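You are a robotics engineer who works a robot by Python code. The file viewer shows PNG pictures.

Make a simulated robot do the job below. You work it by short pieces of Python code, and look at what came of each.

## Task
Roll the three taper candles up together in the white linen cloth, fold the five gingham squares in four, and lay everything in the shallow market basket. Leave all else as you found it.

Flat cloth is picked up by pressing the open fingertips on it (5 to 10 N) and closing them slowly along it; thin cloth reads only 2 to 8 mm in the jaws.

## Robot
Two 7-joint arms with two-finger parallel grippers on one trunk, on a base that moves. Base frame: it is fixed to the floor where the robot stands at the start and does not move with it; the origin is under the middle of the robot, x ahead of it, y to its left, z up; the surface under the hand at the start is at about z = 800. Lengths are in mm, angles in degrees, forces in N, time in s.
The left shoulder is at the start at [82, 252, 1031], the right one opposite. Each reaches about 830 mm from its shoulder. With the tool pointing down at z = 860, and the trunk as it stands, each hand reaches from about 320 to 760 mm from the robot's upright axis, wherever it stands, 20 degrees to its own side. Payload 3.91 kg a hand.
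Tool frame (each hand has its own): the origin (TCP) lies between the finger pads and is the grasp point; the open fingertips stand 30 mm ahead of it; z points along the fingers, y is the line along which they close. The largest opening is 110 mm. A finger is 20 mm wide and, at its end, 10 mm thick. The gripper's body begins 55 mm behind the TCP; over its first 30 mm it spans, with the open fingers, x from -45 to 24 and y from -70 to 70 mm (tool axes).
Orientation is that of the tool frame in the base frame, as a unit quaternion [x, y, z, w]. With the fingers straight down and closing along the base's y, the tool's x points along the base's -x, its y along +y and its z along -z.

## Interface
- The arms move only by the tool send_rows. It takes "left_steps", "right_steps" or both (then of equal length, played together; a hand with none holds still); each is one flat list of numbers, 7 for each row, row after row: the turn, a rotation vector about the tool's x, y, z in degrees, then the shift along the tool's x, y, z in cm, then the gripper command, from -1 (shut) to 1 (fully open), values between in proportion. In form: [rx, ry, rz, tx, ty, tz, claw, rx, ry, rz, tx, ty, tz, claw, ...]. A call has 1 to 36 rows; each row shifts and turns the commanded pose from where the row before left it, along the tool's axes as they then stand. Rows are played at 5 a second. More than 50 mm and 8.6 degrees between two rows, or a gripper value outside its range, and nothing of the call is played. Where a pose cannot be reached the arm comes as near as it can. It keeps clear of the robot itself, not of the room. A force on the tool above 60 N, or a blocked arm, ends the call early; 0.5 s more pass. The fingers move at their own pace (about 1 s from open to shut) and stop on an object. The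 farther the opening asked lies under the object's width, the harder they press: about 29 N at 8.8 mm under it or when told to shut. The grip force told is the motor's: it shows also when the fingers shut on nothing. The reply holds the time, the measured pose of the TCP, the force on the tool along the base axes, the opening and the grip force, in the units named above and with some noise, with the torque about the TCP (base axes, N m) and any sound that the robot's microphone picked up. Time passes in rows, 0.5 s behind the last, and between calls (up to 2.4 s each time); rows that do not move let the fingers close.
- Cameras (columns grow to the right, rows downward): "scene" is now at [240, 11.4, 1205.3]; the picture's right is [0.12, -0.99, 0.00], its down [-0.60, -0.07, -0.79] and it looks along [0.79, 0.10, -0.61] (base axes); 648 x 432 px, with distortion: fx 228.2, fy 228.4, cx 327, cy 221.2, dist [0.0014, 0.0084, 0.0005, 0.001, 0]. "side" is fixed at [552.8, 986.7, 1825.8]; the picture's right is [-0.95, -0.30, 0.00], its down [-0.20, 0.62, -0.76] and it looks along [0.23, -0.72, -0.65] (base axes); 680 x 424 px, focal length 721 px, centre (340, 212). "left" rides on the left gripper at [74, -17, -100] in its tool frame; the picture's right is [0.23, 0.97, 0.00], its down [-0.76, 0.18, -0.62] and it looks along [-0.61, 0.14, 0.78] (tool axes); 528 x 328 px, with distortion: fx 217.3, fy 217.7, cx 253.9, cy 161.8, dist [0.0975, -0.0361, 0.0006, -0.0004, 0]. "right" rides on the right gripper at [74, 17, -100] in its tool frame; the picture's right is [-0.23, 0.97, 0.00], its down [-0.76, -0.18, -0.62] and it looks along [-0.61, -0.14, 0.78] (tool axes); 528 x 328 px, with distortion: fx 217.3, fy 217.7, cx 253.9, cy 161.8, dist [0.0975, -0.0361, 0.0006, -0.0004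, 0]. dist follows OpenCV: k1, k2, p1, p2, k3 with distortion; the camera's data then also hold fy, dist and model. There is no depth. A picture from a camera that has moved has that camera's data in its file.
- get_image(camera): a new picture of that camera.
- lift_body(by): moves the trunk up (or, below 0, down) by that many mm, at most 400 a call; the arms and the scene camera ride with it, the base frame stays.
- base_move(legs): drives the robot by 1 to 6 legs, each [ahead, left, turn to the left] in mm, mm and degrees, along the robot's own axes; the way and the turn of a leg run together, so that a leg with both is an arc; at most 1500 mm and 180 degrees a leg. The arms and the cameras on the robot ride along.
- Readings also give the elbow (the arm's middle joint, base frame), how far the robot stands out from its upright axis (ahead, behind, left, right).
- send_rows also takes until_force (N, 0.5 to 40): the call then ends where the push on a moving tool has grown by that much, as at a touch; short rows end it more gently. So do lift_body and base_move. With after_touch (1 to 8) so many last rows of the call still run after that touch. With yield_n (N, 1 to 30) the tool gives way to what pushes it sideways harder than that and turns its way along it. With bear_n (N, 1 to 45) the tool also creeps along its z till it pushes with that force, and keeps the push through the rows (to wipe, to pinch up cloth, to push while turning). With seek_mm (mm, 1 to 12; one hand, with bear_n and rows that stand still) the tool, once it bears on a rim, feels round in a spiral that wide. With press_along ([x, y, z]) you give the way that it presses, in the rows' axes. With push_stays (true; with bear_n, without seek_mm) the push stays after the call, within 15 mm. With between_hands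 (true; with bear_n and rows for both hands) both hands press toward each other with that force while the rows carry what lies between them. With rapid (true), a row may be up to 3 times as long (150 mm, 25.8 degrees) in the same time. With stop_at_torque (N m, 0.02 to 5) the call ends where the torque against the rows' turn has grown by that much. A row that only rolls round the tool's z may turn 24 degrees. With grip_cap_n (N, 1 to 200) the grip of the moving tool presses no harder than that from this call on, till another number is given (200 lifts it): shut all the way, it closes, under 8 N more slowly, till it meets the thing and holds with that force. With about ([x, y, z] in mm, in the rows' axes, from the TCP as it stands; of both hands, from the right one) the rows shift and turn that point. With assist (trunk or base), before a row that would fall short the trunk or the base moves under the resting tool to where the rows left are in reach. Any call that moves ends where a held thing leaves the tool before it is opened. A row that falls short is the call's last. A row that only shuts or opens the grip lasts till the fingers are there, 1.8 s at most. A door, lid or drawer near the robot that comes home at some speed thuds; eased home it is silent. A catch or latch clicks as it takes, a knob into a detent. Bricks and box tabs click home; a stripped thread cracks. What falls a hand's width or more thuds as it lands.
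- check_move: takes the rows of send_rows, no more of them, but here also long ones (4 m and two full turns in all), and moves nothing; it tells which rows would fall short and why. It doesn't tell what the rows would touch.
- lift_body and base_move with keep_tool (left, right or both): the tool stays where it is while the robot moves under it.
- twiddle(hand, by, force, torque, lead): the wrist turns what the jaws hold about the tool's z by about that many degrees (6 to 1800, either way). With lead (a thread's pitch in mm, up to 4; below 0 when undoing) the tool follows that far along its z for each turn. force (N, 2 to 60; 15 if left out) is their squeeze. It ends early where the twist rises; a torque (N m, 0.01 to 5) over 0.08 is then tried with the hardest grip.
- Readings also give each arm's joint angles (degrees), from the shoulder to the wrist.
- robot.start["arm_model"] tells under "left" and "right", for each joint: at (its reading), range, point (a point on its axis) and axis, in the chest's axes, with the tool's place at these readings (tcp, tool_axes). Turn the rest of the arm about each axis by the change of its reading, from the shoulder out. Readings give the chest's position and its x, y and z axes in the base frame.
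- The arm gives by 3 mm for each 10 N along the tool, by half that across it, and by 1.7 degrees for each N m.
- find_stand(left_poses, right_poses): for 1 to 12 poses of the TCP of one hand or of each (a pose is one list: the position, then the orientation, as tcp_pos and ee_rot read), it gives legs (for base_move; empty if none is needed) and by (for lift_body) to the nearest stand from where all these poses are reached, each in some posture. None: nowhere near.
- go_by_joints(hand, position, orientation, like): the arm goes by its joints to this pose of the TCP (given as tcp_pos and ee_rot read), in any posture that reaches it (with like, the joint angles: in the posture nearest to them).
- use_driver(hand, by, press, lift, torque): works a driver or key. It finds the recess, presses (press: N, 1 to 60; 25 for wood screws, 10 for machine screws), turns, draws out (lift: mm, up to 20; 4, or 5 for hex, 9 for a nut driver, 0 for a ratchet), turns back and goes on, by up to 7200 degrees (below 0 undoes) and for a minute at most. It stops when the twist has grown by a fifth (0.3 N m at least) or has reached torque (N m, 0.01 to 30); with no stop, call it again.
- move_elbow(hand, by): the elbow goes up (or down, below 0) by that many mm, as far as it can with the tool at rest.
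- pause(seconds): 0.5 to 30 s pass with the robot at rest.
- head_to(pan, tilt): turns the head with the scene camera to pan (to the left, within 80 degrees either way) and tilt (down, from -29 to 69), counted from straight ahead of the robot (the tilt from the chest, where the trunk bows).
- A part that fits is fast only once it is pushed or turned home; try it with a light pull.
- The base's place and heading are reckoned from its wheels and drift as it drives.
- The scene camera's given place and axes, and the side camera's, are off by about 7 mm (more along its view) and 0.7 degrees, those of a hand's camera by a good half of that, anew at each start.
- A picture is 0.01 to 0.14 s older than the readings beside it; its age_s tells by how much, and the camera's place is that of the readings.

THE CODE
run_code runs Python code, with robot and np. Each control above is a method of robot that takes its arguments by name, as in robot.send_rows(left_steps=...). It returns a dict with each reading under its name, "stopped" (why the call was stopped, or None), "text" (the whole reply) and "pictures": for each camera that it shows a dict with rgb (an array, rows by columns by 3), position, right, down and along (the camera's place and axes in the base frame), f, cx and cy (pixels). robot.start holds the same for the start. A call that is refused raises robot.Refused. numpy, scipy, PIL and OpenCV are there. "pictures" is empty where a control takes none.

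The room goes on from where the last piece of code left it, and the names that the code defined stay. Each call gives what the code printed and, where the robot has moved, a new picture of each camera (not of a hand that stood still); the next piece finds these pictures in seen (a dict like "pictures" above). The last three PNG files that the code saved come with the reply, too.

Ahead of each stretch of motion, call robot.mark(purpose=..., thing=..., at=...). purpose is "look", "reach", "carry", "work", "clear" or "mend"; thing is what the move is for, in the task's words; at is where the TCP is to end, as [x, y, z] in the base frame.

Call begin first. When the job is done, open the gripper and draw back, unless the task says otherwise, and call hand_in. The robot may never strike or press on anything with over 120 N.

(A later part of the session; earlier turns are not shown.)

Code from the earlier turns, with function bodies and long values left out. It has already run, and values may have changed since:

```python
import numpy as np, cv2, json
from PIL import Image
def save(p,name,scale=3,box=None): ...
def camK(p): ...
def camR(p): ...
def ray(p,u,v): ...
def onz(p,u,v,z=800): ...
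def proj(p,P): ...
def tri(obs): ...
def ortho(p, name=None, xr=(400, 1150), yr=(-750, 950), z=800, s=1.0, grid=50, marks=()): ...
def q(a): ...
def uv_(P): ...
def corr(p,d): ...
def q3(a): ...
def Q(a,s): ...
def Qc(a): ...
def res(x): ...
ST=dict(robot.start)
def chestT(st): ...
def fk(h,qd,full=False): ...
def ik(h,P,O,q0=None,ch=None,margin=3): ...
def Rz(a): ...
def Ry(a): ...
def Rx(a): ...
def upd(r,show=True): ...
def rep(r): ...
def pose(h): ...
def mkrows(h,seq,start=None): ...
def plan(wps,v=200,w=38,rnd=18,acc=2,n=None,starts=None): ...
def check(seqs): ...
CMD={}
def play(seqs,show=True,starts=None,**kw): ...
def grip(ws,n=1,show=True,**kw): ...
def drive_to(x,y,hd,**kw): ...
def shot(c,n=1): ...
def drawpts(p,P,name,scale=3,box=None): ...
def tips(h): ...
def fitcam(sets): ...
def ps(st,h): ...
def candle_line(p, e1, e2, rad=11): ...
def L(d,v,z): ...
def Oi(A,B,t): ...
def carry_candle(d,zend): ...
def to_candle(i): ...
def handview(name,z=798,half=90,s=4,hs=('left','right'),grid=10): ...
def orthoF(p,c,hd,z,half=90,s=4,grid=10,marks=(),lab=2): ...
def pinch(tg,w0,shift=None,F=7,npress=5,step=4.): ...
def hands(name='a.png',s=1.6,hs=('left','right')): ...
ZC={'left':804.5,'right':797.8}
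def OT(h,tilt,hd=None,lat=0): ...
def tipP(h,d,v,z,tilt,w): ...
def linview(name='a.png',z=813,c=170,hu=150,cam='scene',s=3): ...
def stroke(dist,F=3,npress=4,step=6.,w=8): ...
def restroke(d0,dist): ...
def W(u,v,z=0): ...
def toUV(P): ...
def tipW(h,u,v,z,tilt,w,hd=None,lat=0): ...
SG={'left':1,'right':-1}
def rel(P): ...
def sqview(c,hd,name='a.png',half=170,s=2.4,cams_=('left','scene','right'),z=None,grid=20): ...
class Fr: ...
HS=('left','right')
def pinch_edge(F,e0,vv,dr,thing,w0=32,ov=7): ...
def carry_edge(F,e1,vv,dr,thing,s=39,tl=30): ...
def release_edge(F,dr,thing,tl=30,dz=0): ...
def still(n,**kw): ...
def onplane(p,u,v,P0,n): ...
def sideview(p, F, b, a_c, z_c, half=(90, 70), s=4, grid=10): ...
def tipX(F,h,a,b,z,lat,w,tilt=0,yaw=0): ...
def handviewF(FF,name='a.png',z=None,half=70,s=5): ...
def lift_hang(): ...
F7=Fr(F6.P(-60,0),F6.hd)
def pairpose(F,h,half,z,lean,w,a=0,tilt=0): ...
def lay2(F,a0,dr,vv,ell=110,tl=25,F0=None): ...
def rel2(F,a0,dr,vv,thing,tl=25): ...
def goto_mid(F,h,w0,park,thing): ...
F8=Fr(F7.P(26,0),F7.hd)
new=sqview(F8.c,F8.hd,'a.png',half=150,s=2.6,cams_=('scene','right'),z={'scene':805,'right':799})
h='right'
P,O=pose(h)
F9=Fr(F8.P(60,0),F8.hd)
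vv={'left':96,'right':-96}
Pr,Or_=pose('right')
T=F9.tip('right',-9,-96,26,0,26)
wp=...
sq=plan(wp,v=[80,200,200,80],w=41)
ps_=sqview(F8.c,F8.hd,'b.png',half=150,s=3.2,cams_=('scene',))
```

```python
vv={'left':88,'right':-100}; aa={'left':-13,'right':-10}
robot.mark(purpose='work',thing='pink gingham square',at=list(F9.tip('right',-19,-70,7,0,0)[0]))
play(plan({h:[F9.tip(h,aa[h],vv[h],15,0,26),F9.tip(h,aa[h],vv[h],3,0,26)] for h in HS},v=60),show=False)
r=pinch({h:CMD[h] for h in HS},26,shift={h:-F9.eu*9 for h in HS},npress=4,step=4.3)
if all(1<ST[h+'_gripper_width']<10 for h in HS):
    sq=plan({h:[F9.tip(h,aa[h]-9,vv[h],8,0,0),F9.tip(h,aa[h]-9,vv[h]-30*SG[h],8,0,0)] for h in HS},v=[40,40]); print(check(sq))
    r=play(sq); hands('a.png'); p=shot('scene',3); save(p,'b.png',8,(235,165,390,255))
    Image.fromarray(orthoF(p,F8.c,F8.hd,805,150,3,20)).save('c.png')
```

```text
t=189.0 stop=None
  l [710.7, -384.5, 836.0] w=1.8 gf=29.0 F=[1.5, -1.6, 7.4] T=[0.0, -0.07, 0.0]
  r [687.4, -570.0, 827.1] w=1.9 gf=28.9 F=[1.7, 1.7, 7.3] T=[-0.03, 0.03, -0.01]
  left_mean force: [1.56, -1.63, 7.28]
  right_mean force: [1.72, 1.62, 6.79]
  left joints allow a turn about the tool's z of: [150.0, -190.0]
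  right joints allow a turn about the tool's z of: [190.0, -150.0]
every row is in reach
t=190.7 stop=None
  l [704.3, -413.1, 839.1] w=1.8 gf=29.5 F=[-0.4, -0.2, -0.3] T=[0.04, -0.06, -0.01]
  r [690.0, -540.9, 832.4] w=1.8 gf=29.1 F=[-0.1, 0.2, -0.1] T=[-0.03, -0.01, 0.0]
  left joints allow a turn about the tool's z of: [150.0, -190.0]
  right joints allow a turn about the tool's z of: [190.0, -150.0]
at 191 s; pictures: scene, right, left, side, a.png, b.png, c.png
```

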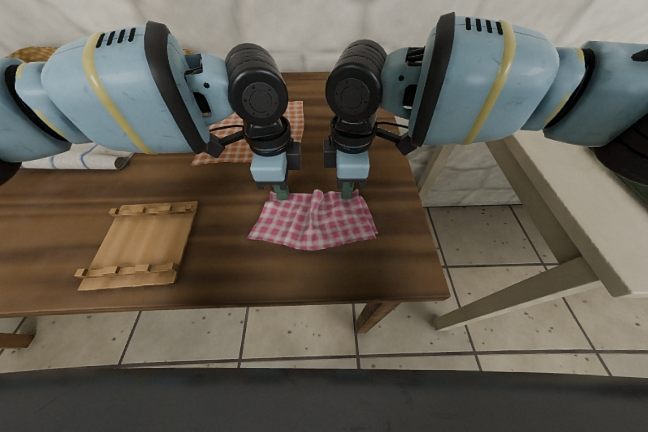

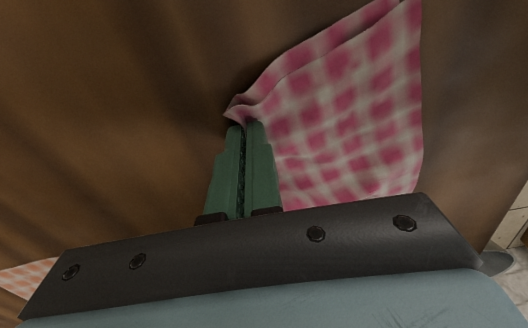

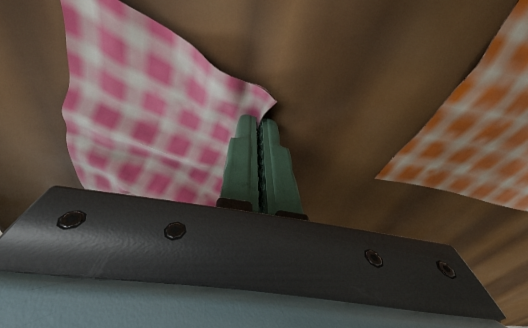

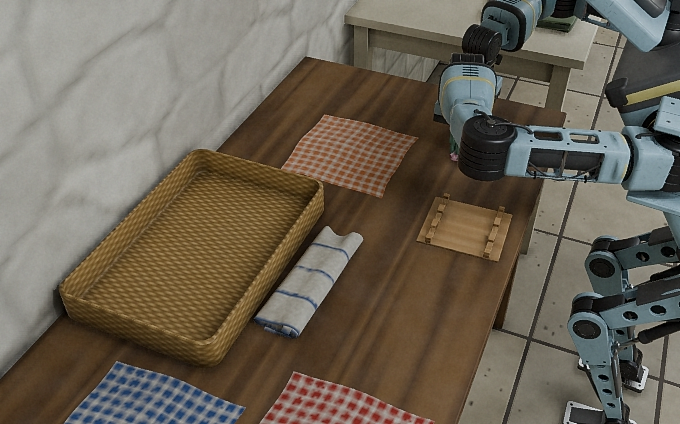

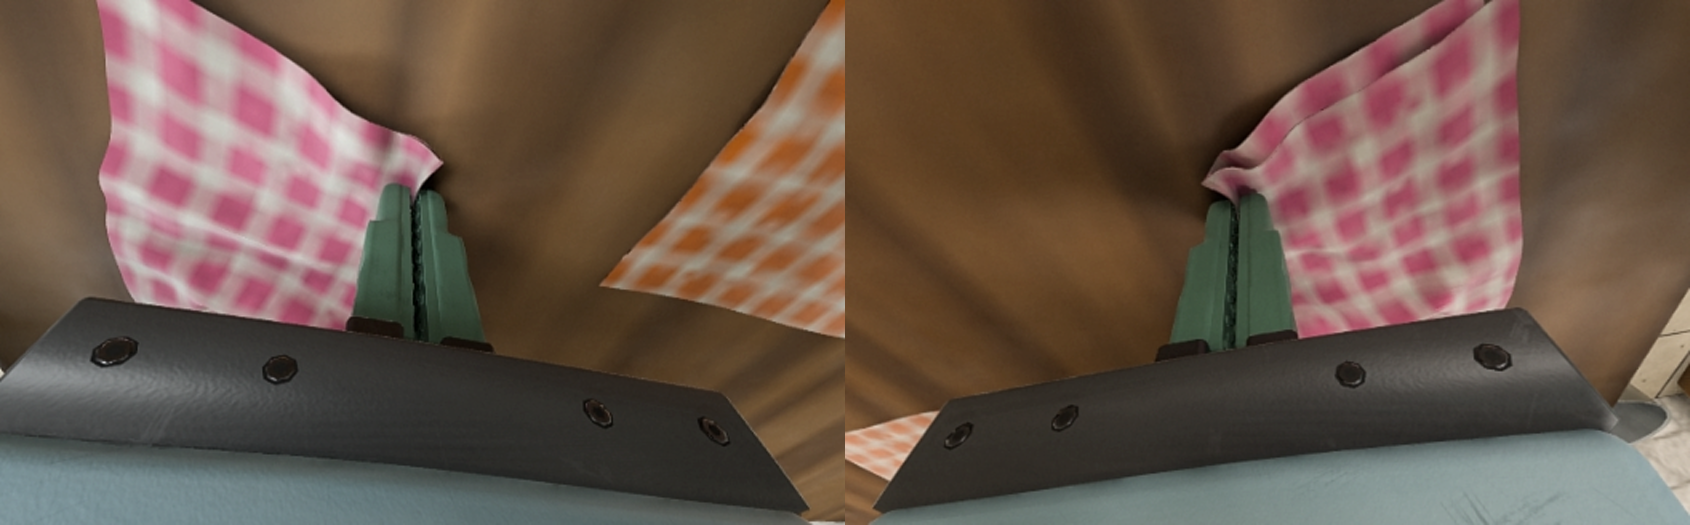

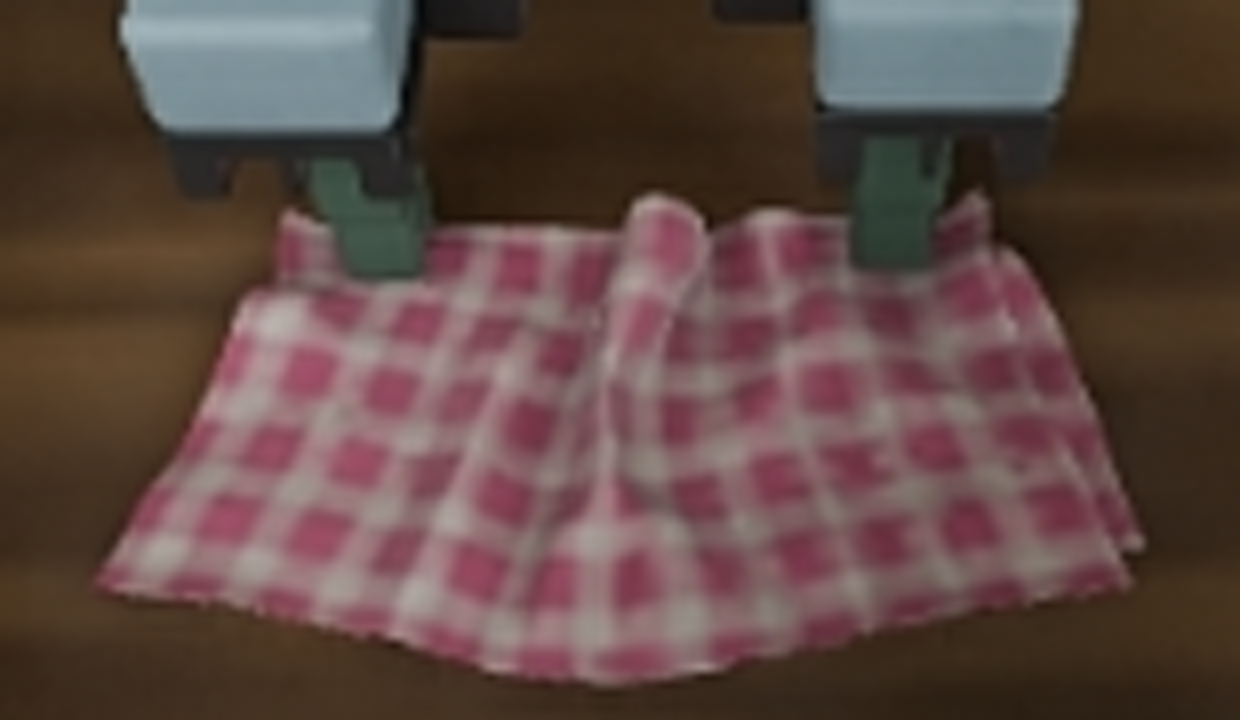

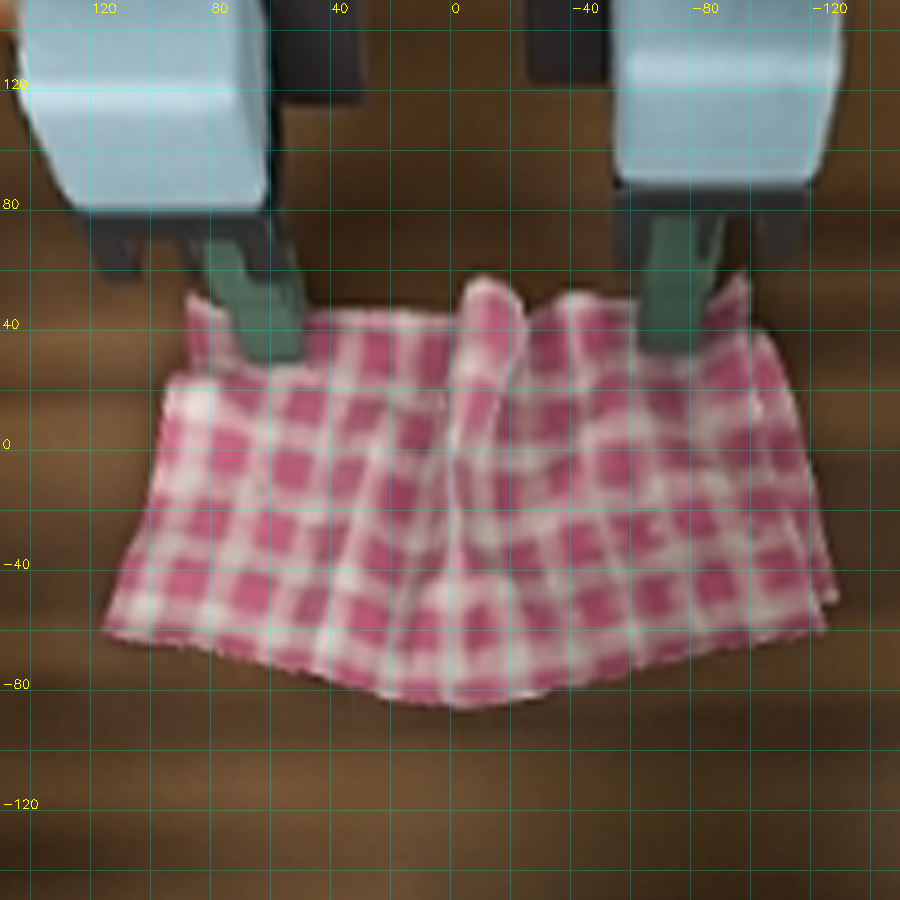

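```python
def tipY(F,h,a,b,z,tilt,w,yaw):
    O=OT(h,tilt,F.hd+yaw); return (F.P(a,b,ZC[h]+z)-O[:,2]*30,O,w)
sq=plan({h:[tipY(F9,h,aa[h]-9,vv[h]-28*SG[h],6,0,0,22*SG[h])] for h in HS},v=40,w=22); c=check(sq); print(c)
if 'every row' in c:
    r=play(sq); hands('a.png'); p=shot('scene',3); save(p,'b.png',8,(235,165,390,255))
    Image.fromarray(orthoF(p,F8.c,F8.hd,805,150,3,20)).save('c.png')
```

```text
every row is in reach
t=192.6 stop=None
  l [706.1, -411.0, 840.2] w=1.8 gf=28.8 F=[-0.6, -0.2, -0.3] T=[0.03, -0.08, -0.03]
  r [690.6, -542.9, 833.7] w=1.8 gf=29.0 F=[-0.1, 0.4, 0.0] T=[-0.05, -0.01, 0.02]
  left joints allow a turn about the tool's z of: [170.0, -170.0]
  right joints allow a turn about the tool's z of: [170.0, -170.0]
at 193 s; pictures: scene, right, left, side, a.png, b.png, c.png
```

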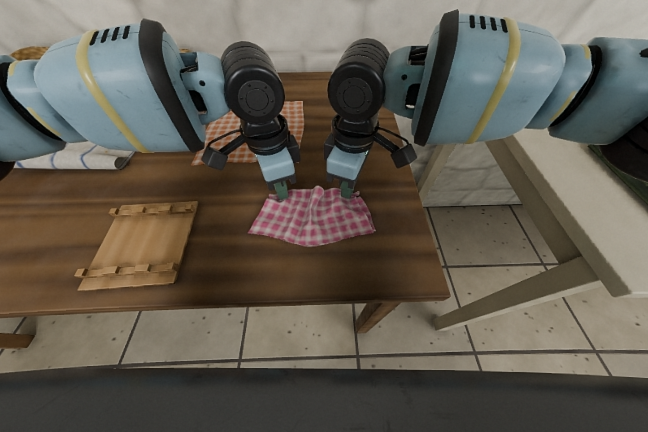

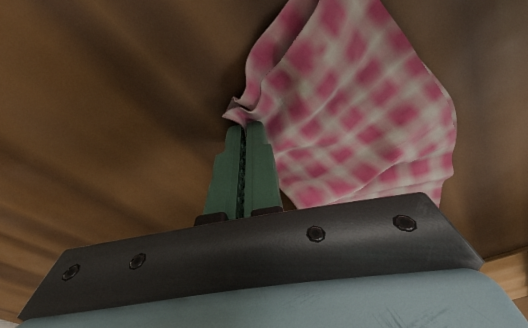

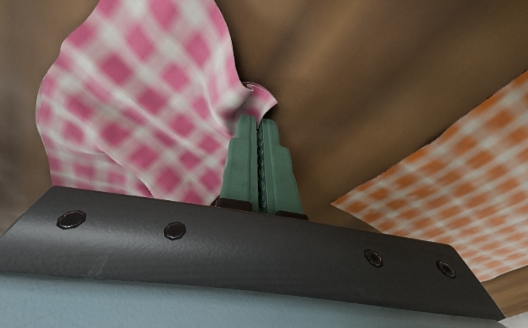

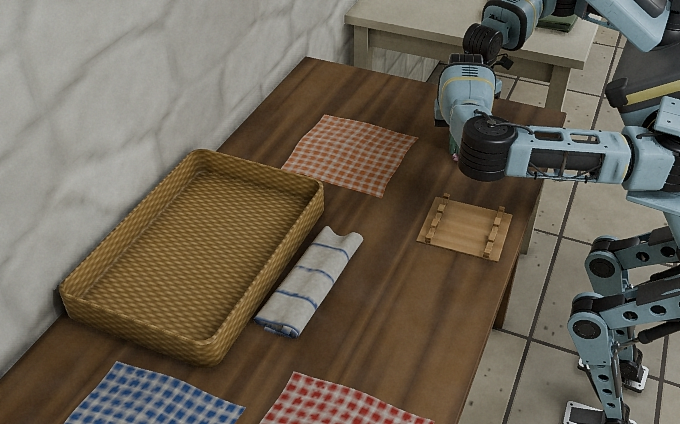

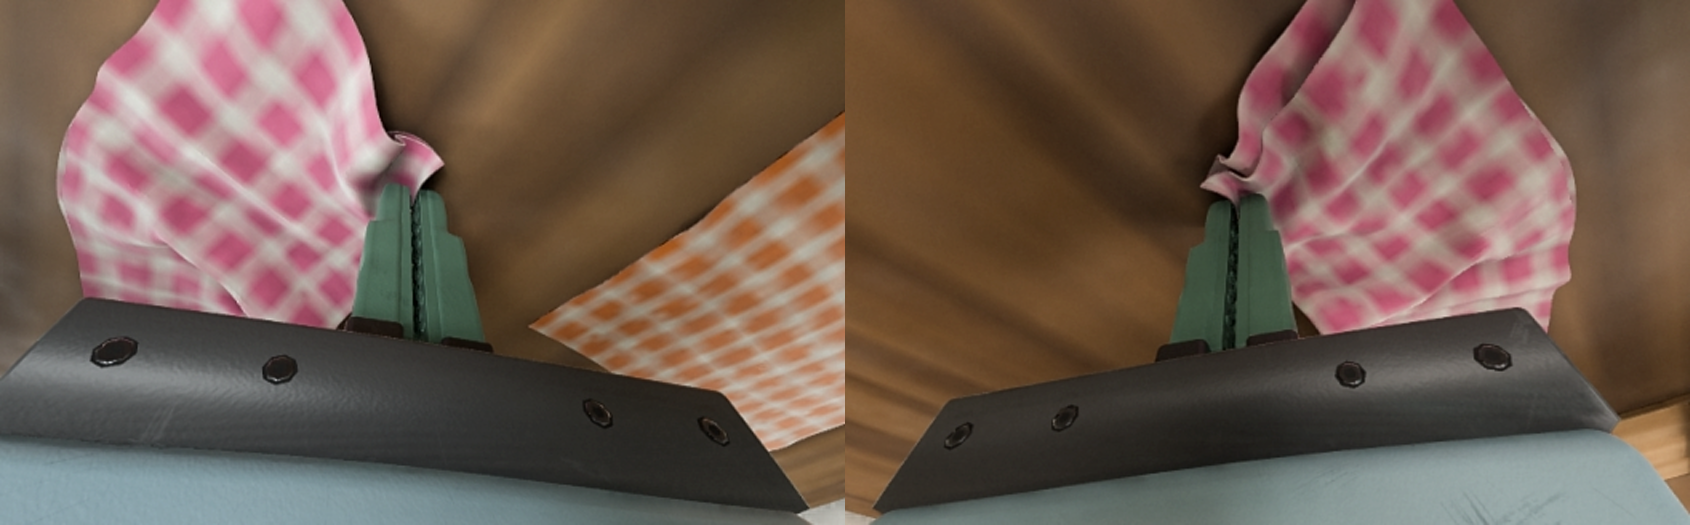

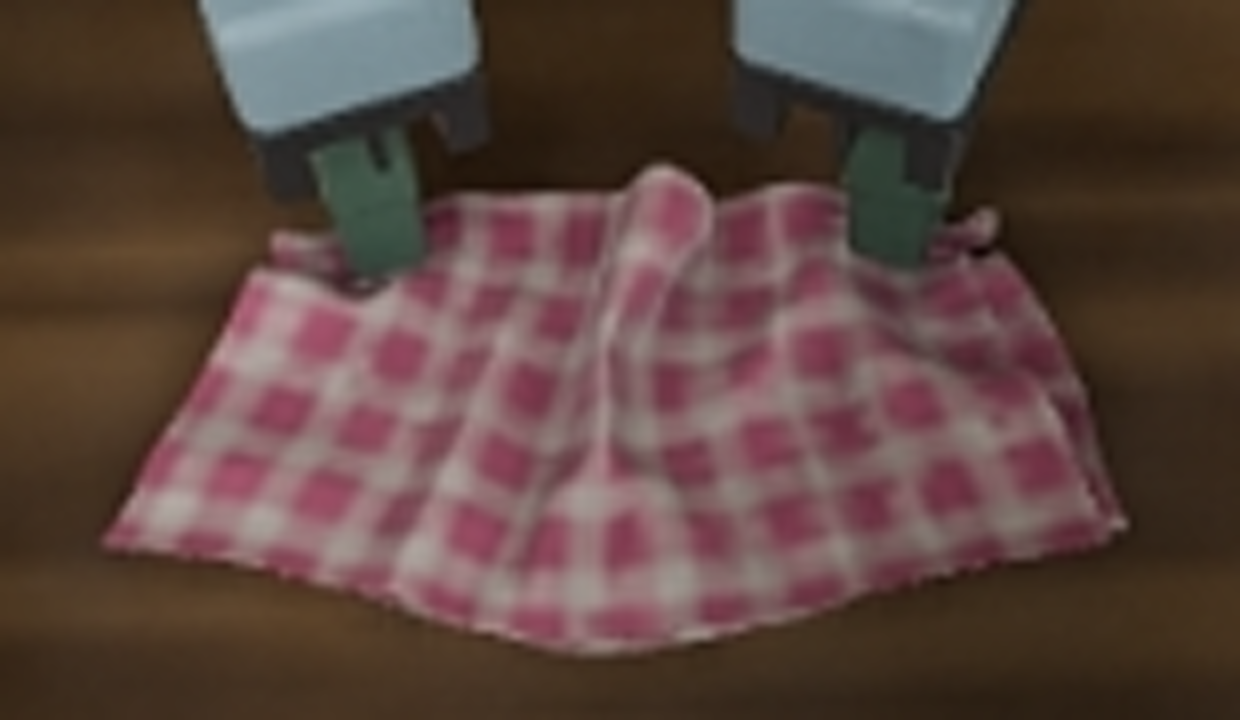

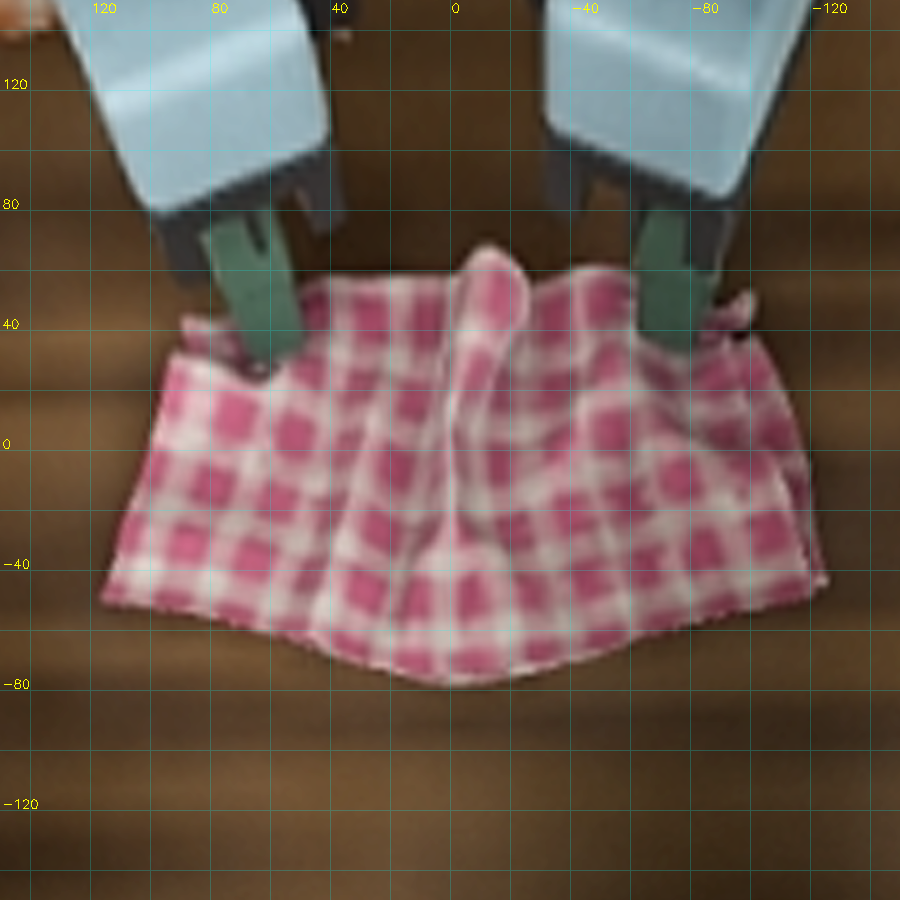

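```python
vb={'left':-6+56,'right':-6-56}
sq=plan({h:[tipY(F9,h,aa[h]-9,vb[h],7,0,0,0)] for h in HS},v=30,w=30); c=check(sq); print(c)
r=play(sq,show=False)
robot.mark(purpose='clear',thing='pink gingham square',at=list(F9.tip('right',0,-70,45,0,30)[0]))
sq={h:[F9.tip(h,aa[h]-9+da,vb[h]+db*SG[h],z,0,w) for da,db,z,w in [(3,0,8,12),(8,0,9,24),(12,1,16,28),(14,4,30,30),(14,10,46,32)]] for h in HS}
r=play(sq); hands('a.png'); p=shot('scene',3); save(p,'b.png',8,(235,165,390,255))
Image.fromarray(orthoF(p,F8.c,F8.hd,805,150,3,20)).save('c.png')
```

```text
every row is in reach
t=195.6 stop=None
  l [720.1, -413.3, 881.1] w=31.8 gf=0.1 F=[-0.4, -0.4, -0.2] T=[0.06, -0.05, -0.01]
  r [704.3, -545.3, 873.1] w=32.3 gf=0.0 F=[0.2, 0.2, -0.2] T=[-0.03, 0.02, -0.01]
  left joints allow a turn about the tool's z of: [150.0, -190.0]
  right joints allow a turn about the tool's z of: [190.0, -150.0]
at 196 s; pictures: scene, right, left, side, a.png, b.png, c.png
```

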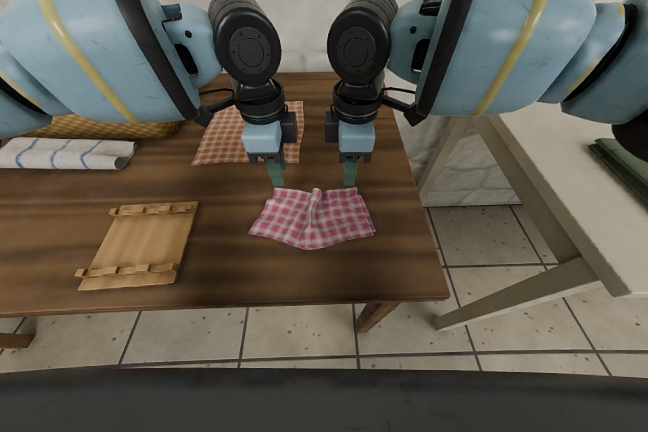

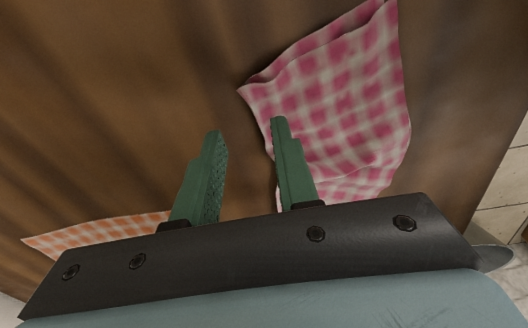

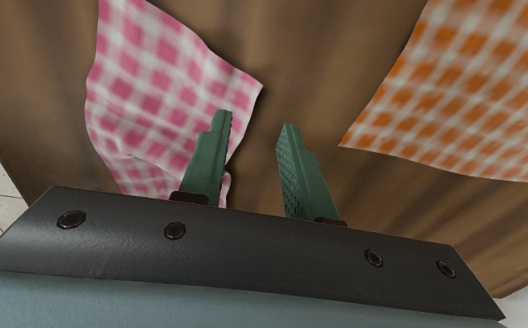

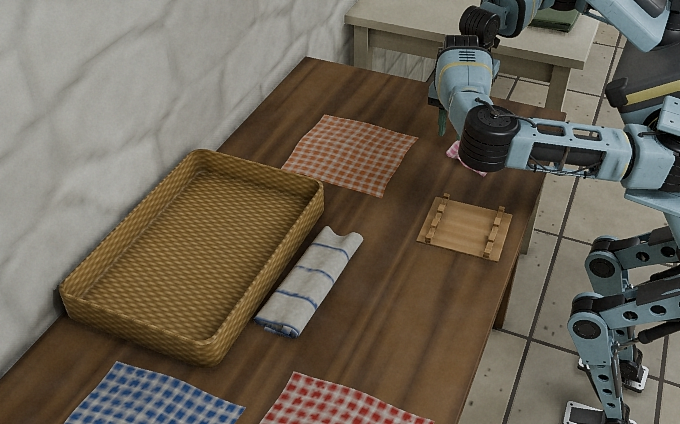

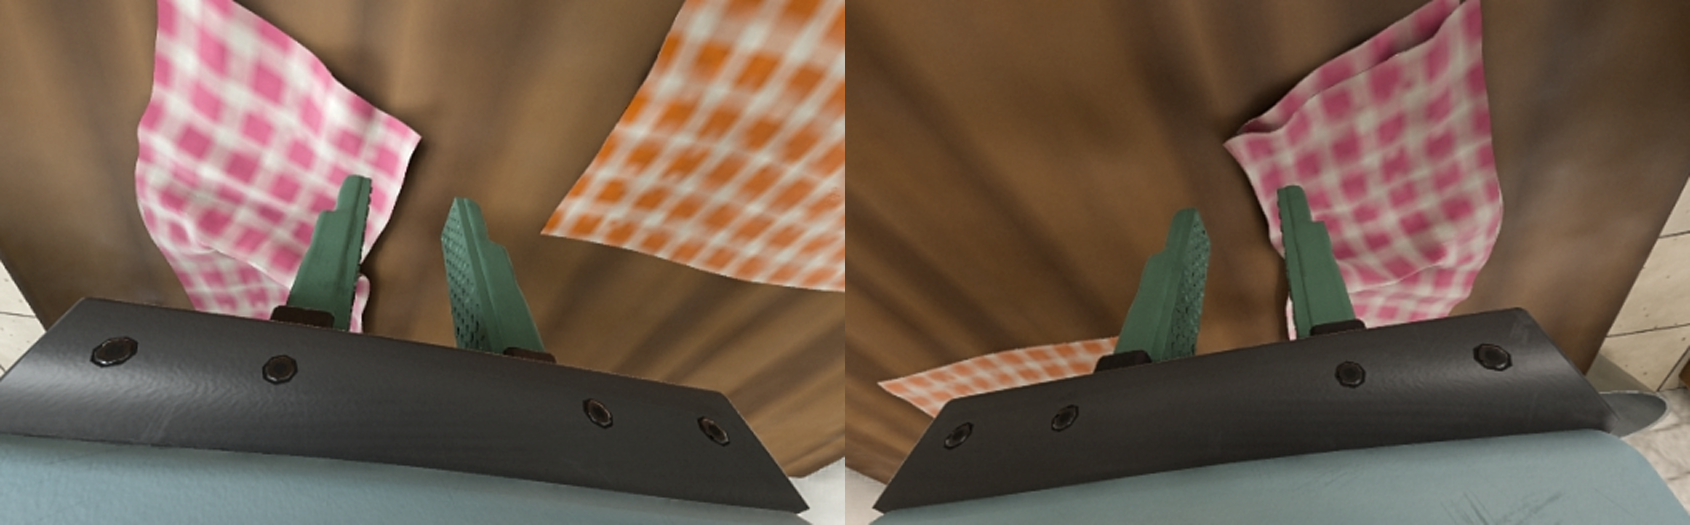

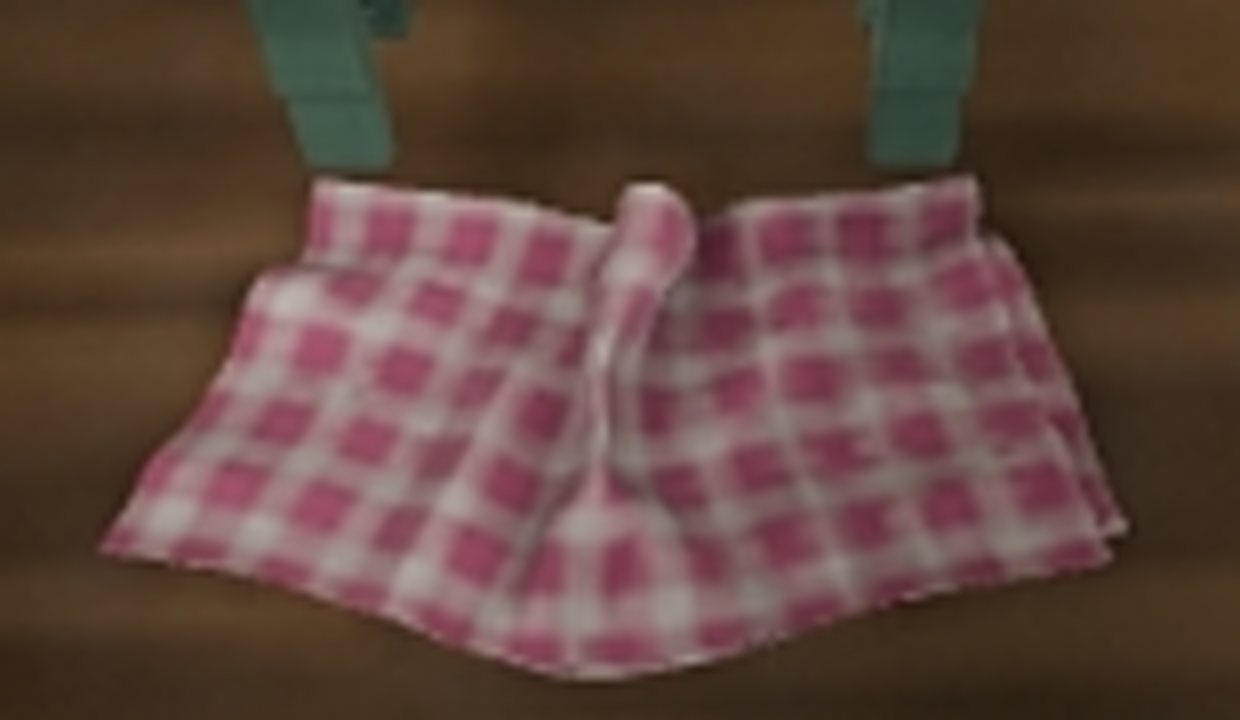

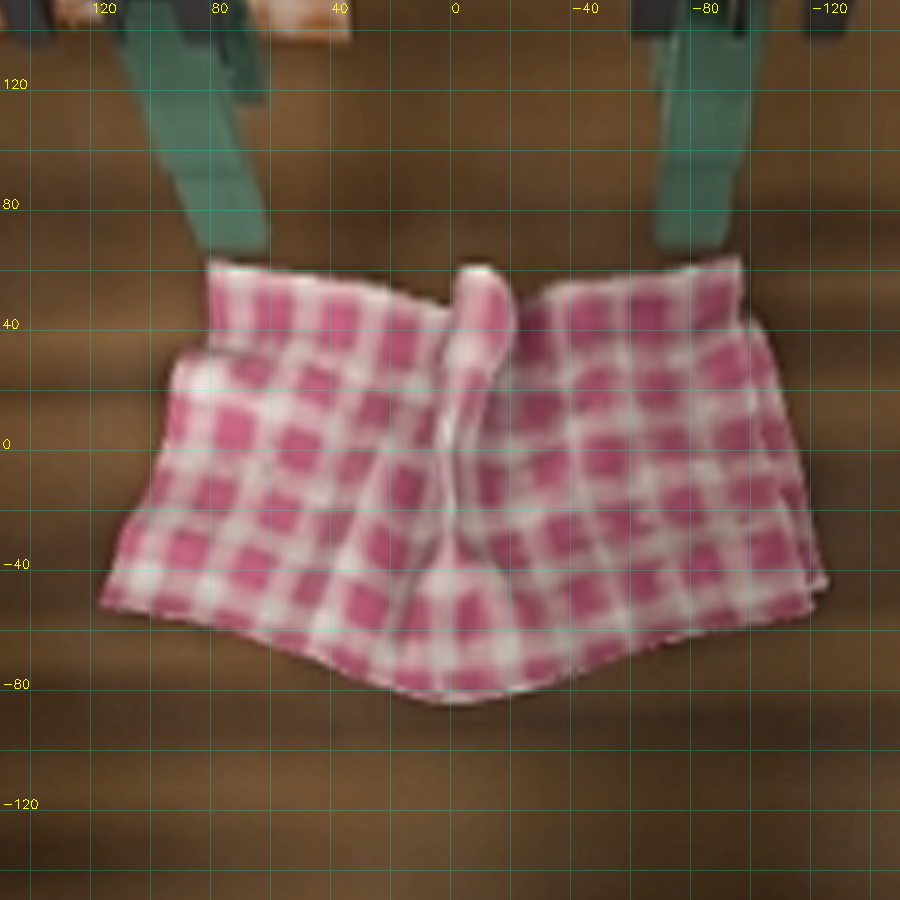

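```python
import inspect
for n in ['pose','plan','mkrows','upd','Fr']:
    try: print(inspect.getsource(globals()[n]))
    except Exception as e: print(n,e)
ps=sqview(F8.c,F8.hd,'a.png')
hands('b.png')
save(shot('side',2),'c.png',2)
print(ST['text'])
```

```text
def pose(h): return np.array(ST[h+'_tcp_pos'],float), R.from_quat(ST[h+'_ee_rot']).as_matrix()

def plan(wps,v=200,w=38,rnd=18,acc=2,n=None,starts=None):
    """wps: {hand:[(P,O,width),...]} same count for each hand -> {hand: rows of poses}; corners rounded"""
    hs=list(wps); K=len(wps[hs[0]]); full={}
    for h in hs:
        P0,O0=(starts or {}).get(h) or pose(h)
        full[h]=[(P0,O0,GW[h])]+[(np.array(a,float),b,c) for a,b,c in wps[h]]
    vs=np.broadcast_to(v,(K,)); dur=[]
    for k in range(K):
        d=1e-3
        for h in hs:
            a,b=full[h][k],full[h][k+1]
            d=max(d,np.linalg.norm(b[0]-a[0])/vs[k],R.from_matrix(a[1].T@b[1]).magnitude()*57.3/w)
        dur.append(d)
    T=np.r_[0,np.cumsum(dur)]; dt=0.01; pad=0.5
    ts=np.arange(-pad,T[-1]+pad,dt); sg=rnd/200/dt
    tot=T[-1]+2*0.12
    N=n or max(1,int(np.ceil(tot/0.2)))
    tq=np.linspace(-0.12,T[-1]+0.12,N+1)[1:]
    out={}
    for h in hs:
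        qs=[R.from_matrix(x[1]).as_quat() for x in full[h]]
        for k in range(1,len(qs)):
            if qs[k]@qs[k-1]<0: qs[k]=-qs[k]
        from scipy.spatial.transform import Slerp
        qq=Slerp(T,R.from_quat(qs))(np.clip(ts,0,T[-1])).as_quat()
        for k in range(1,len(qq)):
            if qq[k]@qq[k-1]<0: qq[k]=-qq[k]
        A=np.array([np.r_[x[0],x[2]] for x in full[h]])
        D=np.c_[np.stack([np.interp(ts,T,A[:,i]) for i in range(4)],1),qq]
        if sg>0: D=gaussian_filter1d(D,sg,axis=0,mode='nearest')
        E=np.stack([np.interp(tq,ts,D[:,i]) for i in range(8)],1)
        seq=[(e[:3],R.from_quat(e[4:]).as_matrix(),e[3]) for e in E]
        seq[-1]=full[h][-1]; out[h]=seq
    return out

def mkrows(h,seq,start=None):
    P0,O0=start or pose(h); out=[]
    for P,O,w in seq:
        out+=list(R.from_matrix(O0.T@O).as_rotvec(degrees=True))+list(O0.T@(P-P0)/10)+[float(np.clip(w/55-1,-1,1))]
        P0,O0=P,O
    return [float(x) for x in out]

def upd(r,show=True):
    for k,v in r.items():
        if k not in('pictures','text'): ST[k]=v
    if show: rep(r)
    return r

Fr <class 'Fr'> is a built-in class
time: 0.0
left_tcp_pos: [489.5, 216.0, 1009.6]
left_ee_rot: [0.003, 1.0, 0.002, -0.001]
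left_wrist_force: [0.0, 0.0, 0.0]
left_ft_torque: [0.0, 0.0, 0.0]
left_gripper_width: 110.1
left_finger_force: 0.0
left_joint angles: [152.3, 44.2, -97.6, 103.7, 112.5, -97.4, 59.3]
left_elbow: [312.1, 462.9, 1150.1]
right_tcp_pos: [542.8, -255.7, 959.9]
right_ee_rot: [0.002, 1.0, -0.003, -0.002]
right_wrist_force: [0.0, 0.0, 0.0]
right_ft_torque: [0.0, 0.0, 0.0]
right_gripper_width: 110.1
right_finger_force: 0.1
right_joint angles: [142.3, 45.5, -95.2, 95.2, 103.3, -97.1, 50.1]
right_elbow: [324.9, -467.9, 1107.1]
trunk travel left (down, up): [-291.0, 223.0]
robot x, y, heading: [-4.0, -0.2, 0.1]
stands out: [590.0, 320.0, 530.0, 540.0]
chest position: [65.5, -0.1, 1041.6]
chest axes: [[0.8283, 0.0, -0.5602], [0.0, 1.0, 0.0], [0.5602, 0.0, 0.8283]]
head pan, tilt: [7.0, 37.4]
at 196 s; pictures: b.png, c.png
```

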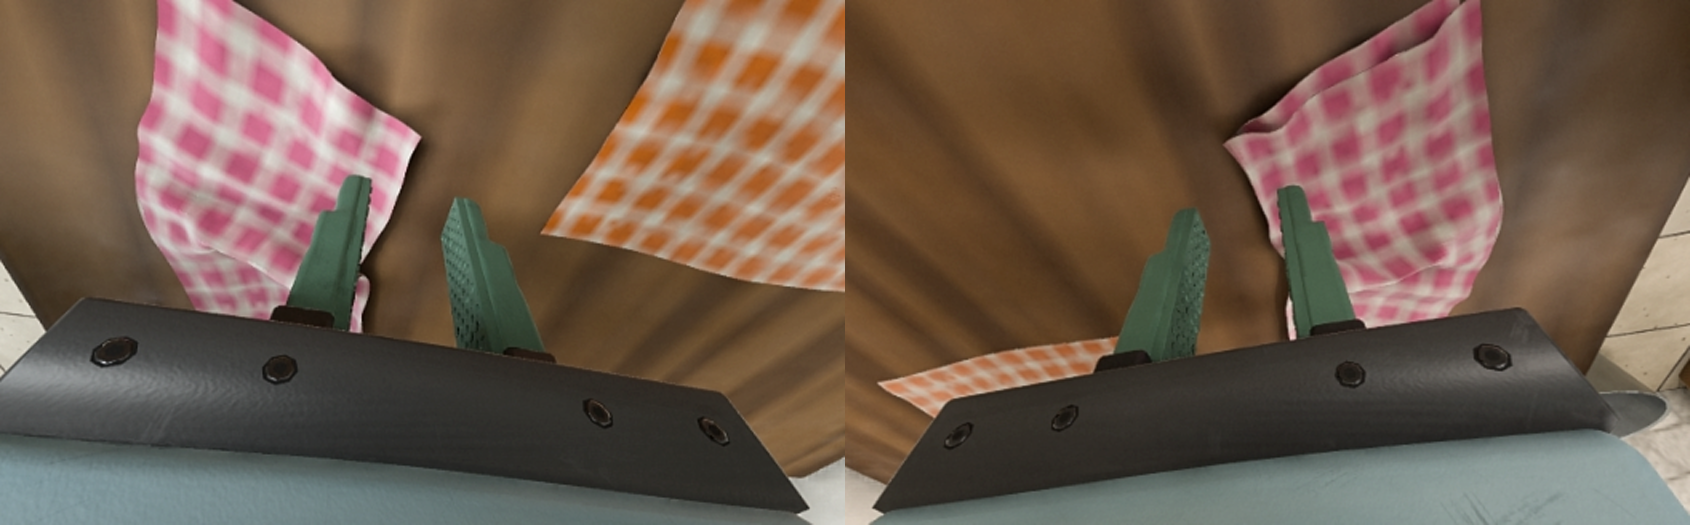

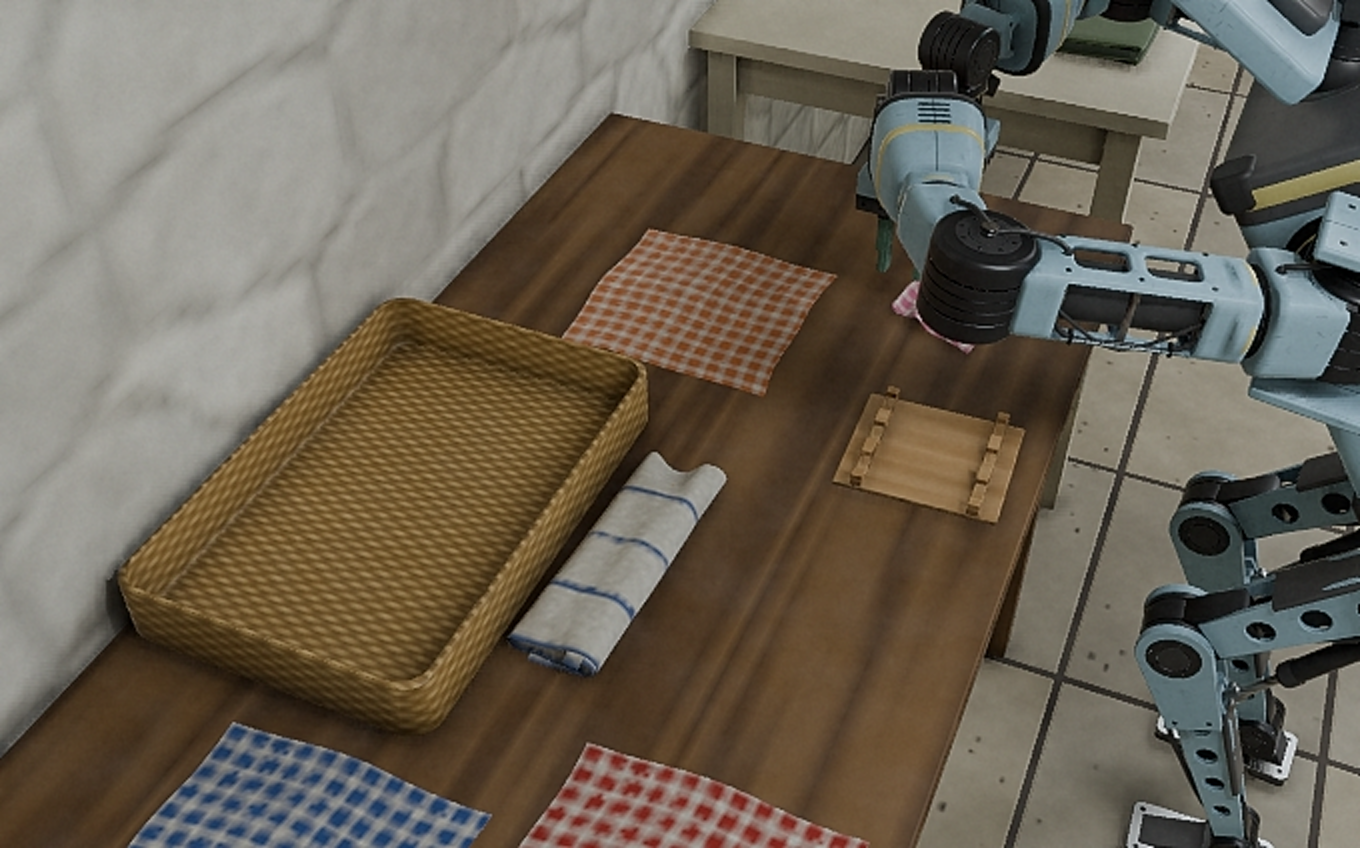

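```python
ps=sqview(F8.c,F8.hd,'d.png',half=150,s=2.0)
save(ps['scene'],'e.png',2)
```

```text
at 196 s; pictures: d.png, e.png
```

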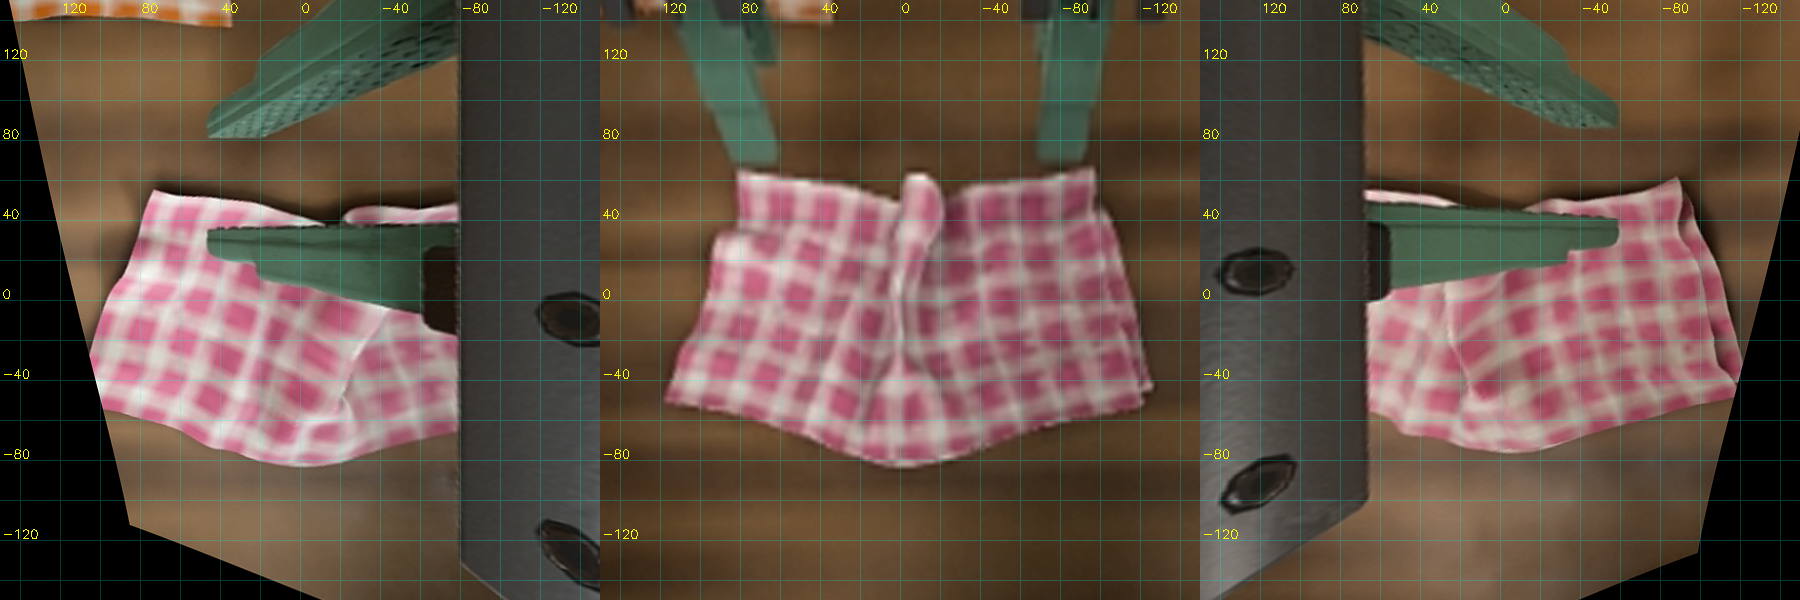

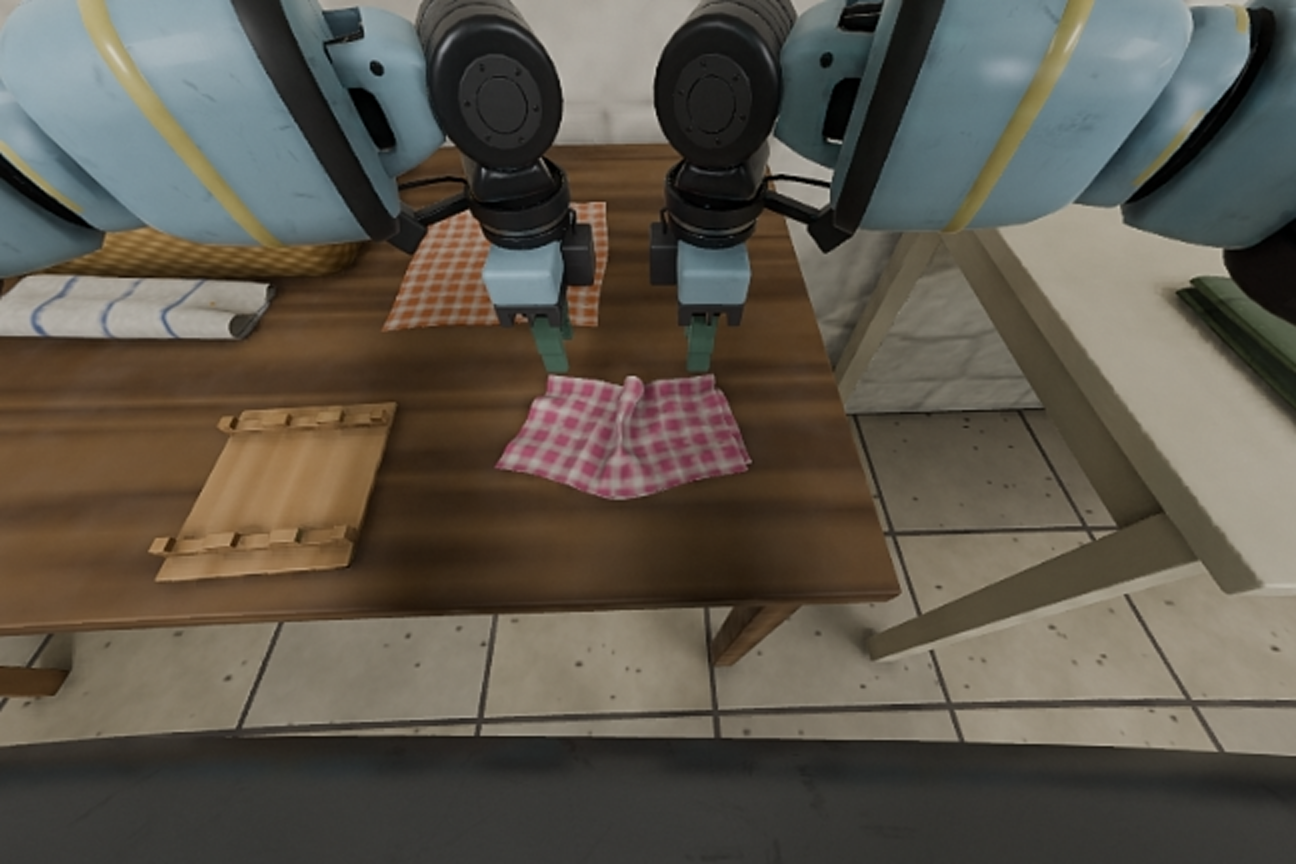

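```python
FA=Fr(F8.P(3,-3,0),F8.hd)
r=goto_mid(FA,'right',44,F8.tip('left',0,190,62,0,34),'pink gingham square')
print(pose('right'),pose('left'))
p=shot('right',3); save(p,'a1.png',2.5)
Image.fromarray(np.hstack([orthoF(p,FA.c,FA.hd,798,110,3,10,marks=tips('right')),orthoF(shot('scene',3),FA.c,FA.hd,803,110,3,10,marks=tips('right'))])).save('a2.png')
save(shot('left',3),'a3.png',2.5)
```

```text
(array([ 662.5, -468.8,  852.2]), array([[-0.99047736,  0.13760963, -0.0042647 ],
       [ 0.13762562,  0.99047736, -0.00371313],
       [ 0.00371313, -0.0042647 , -0.99998401]])) (array([ 686.7, -277.5,  896.4]), array([[ 1.39637474e-01,  9.90202615e-01, -3.95853930e-04],
       [ 9.90186621e-01, -1.39637474e-01, -5.64191813e-03],
       [-5.64191813e-03,  3.95853930e-04, -9.99984006e-01]]))
at 199 s; pictures: scene, right, left, side, a1.png, a2.png, a3.png
```

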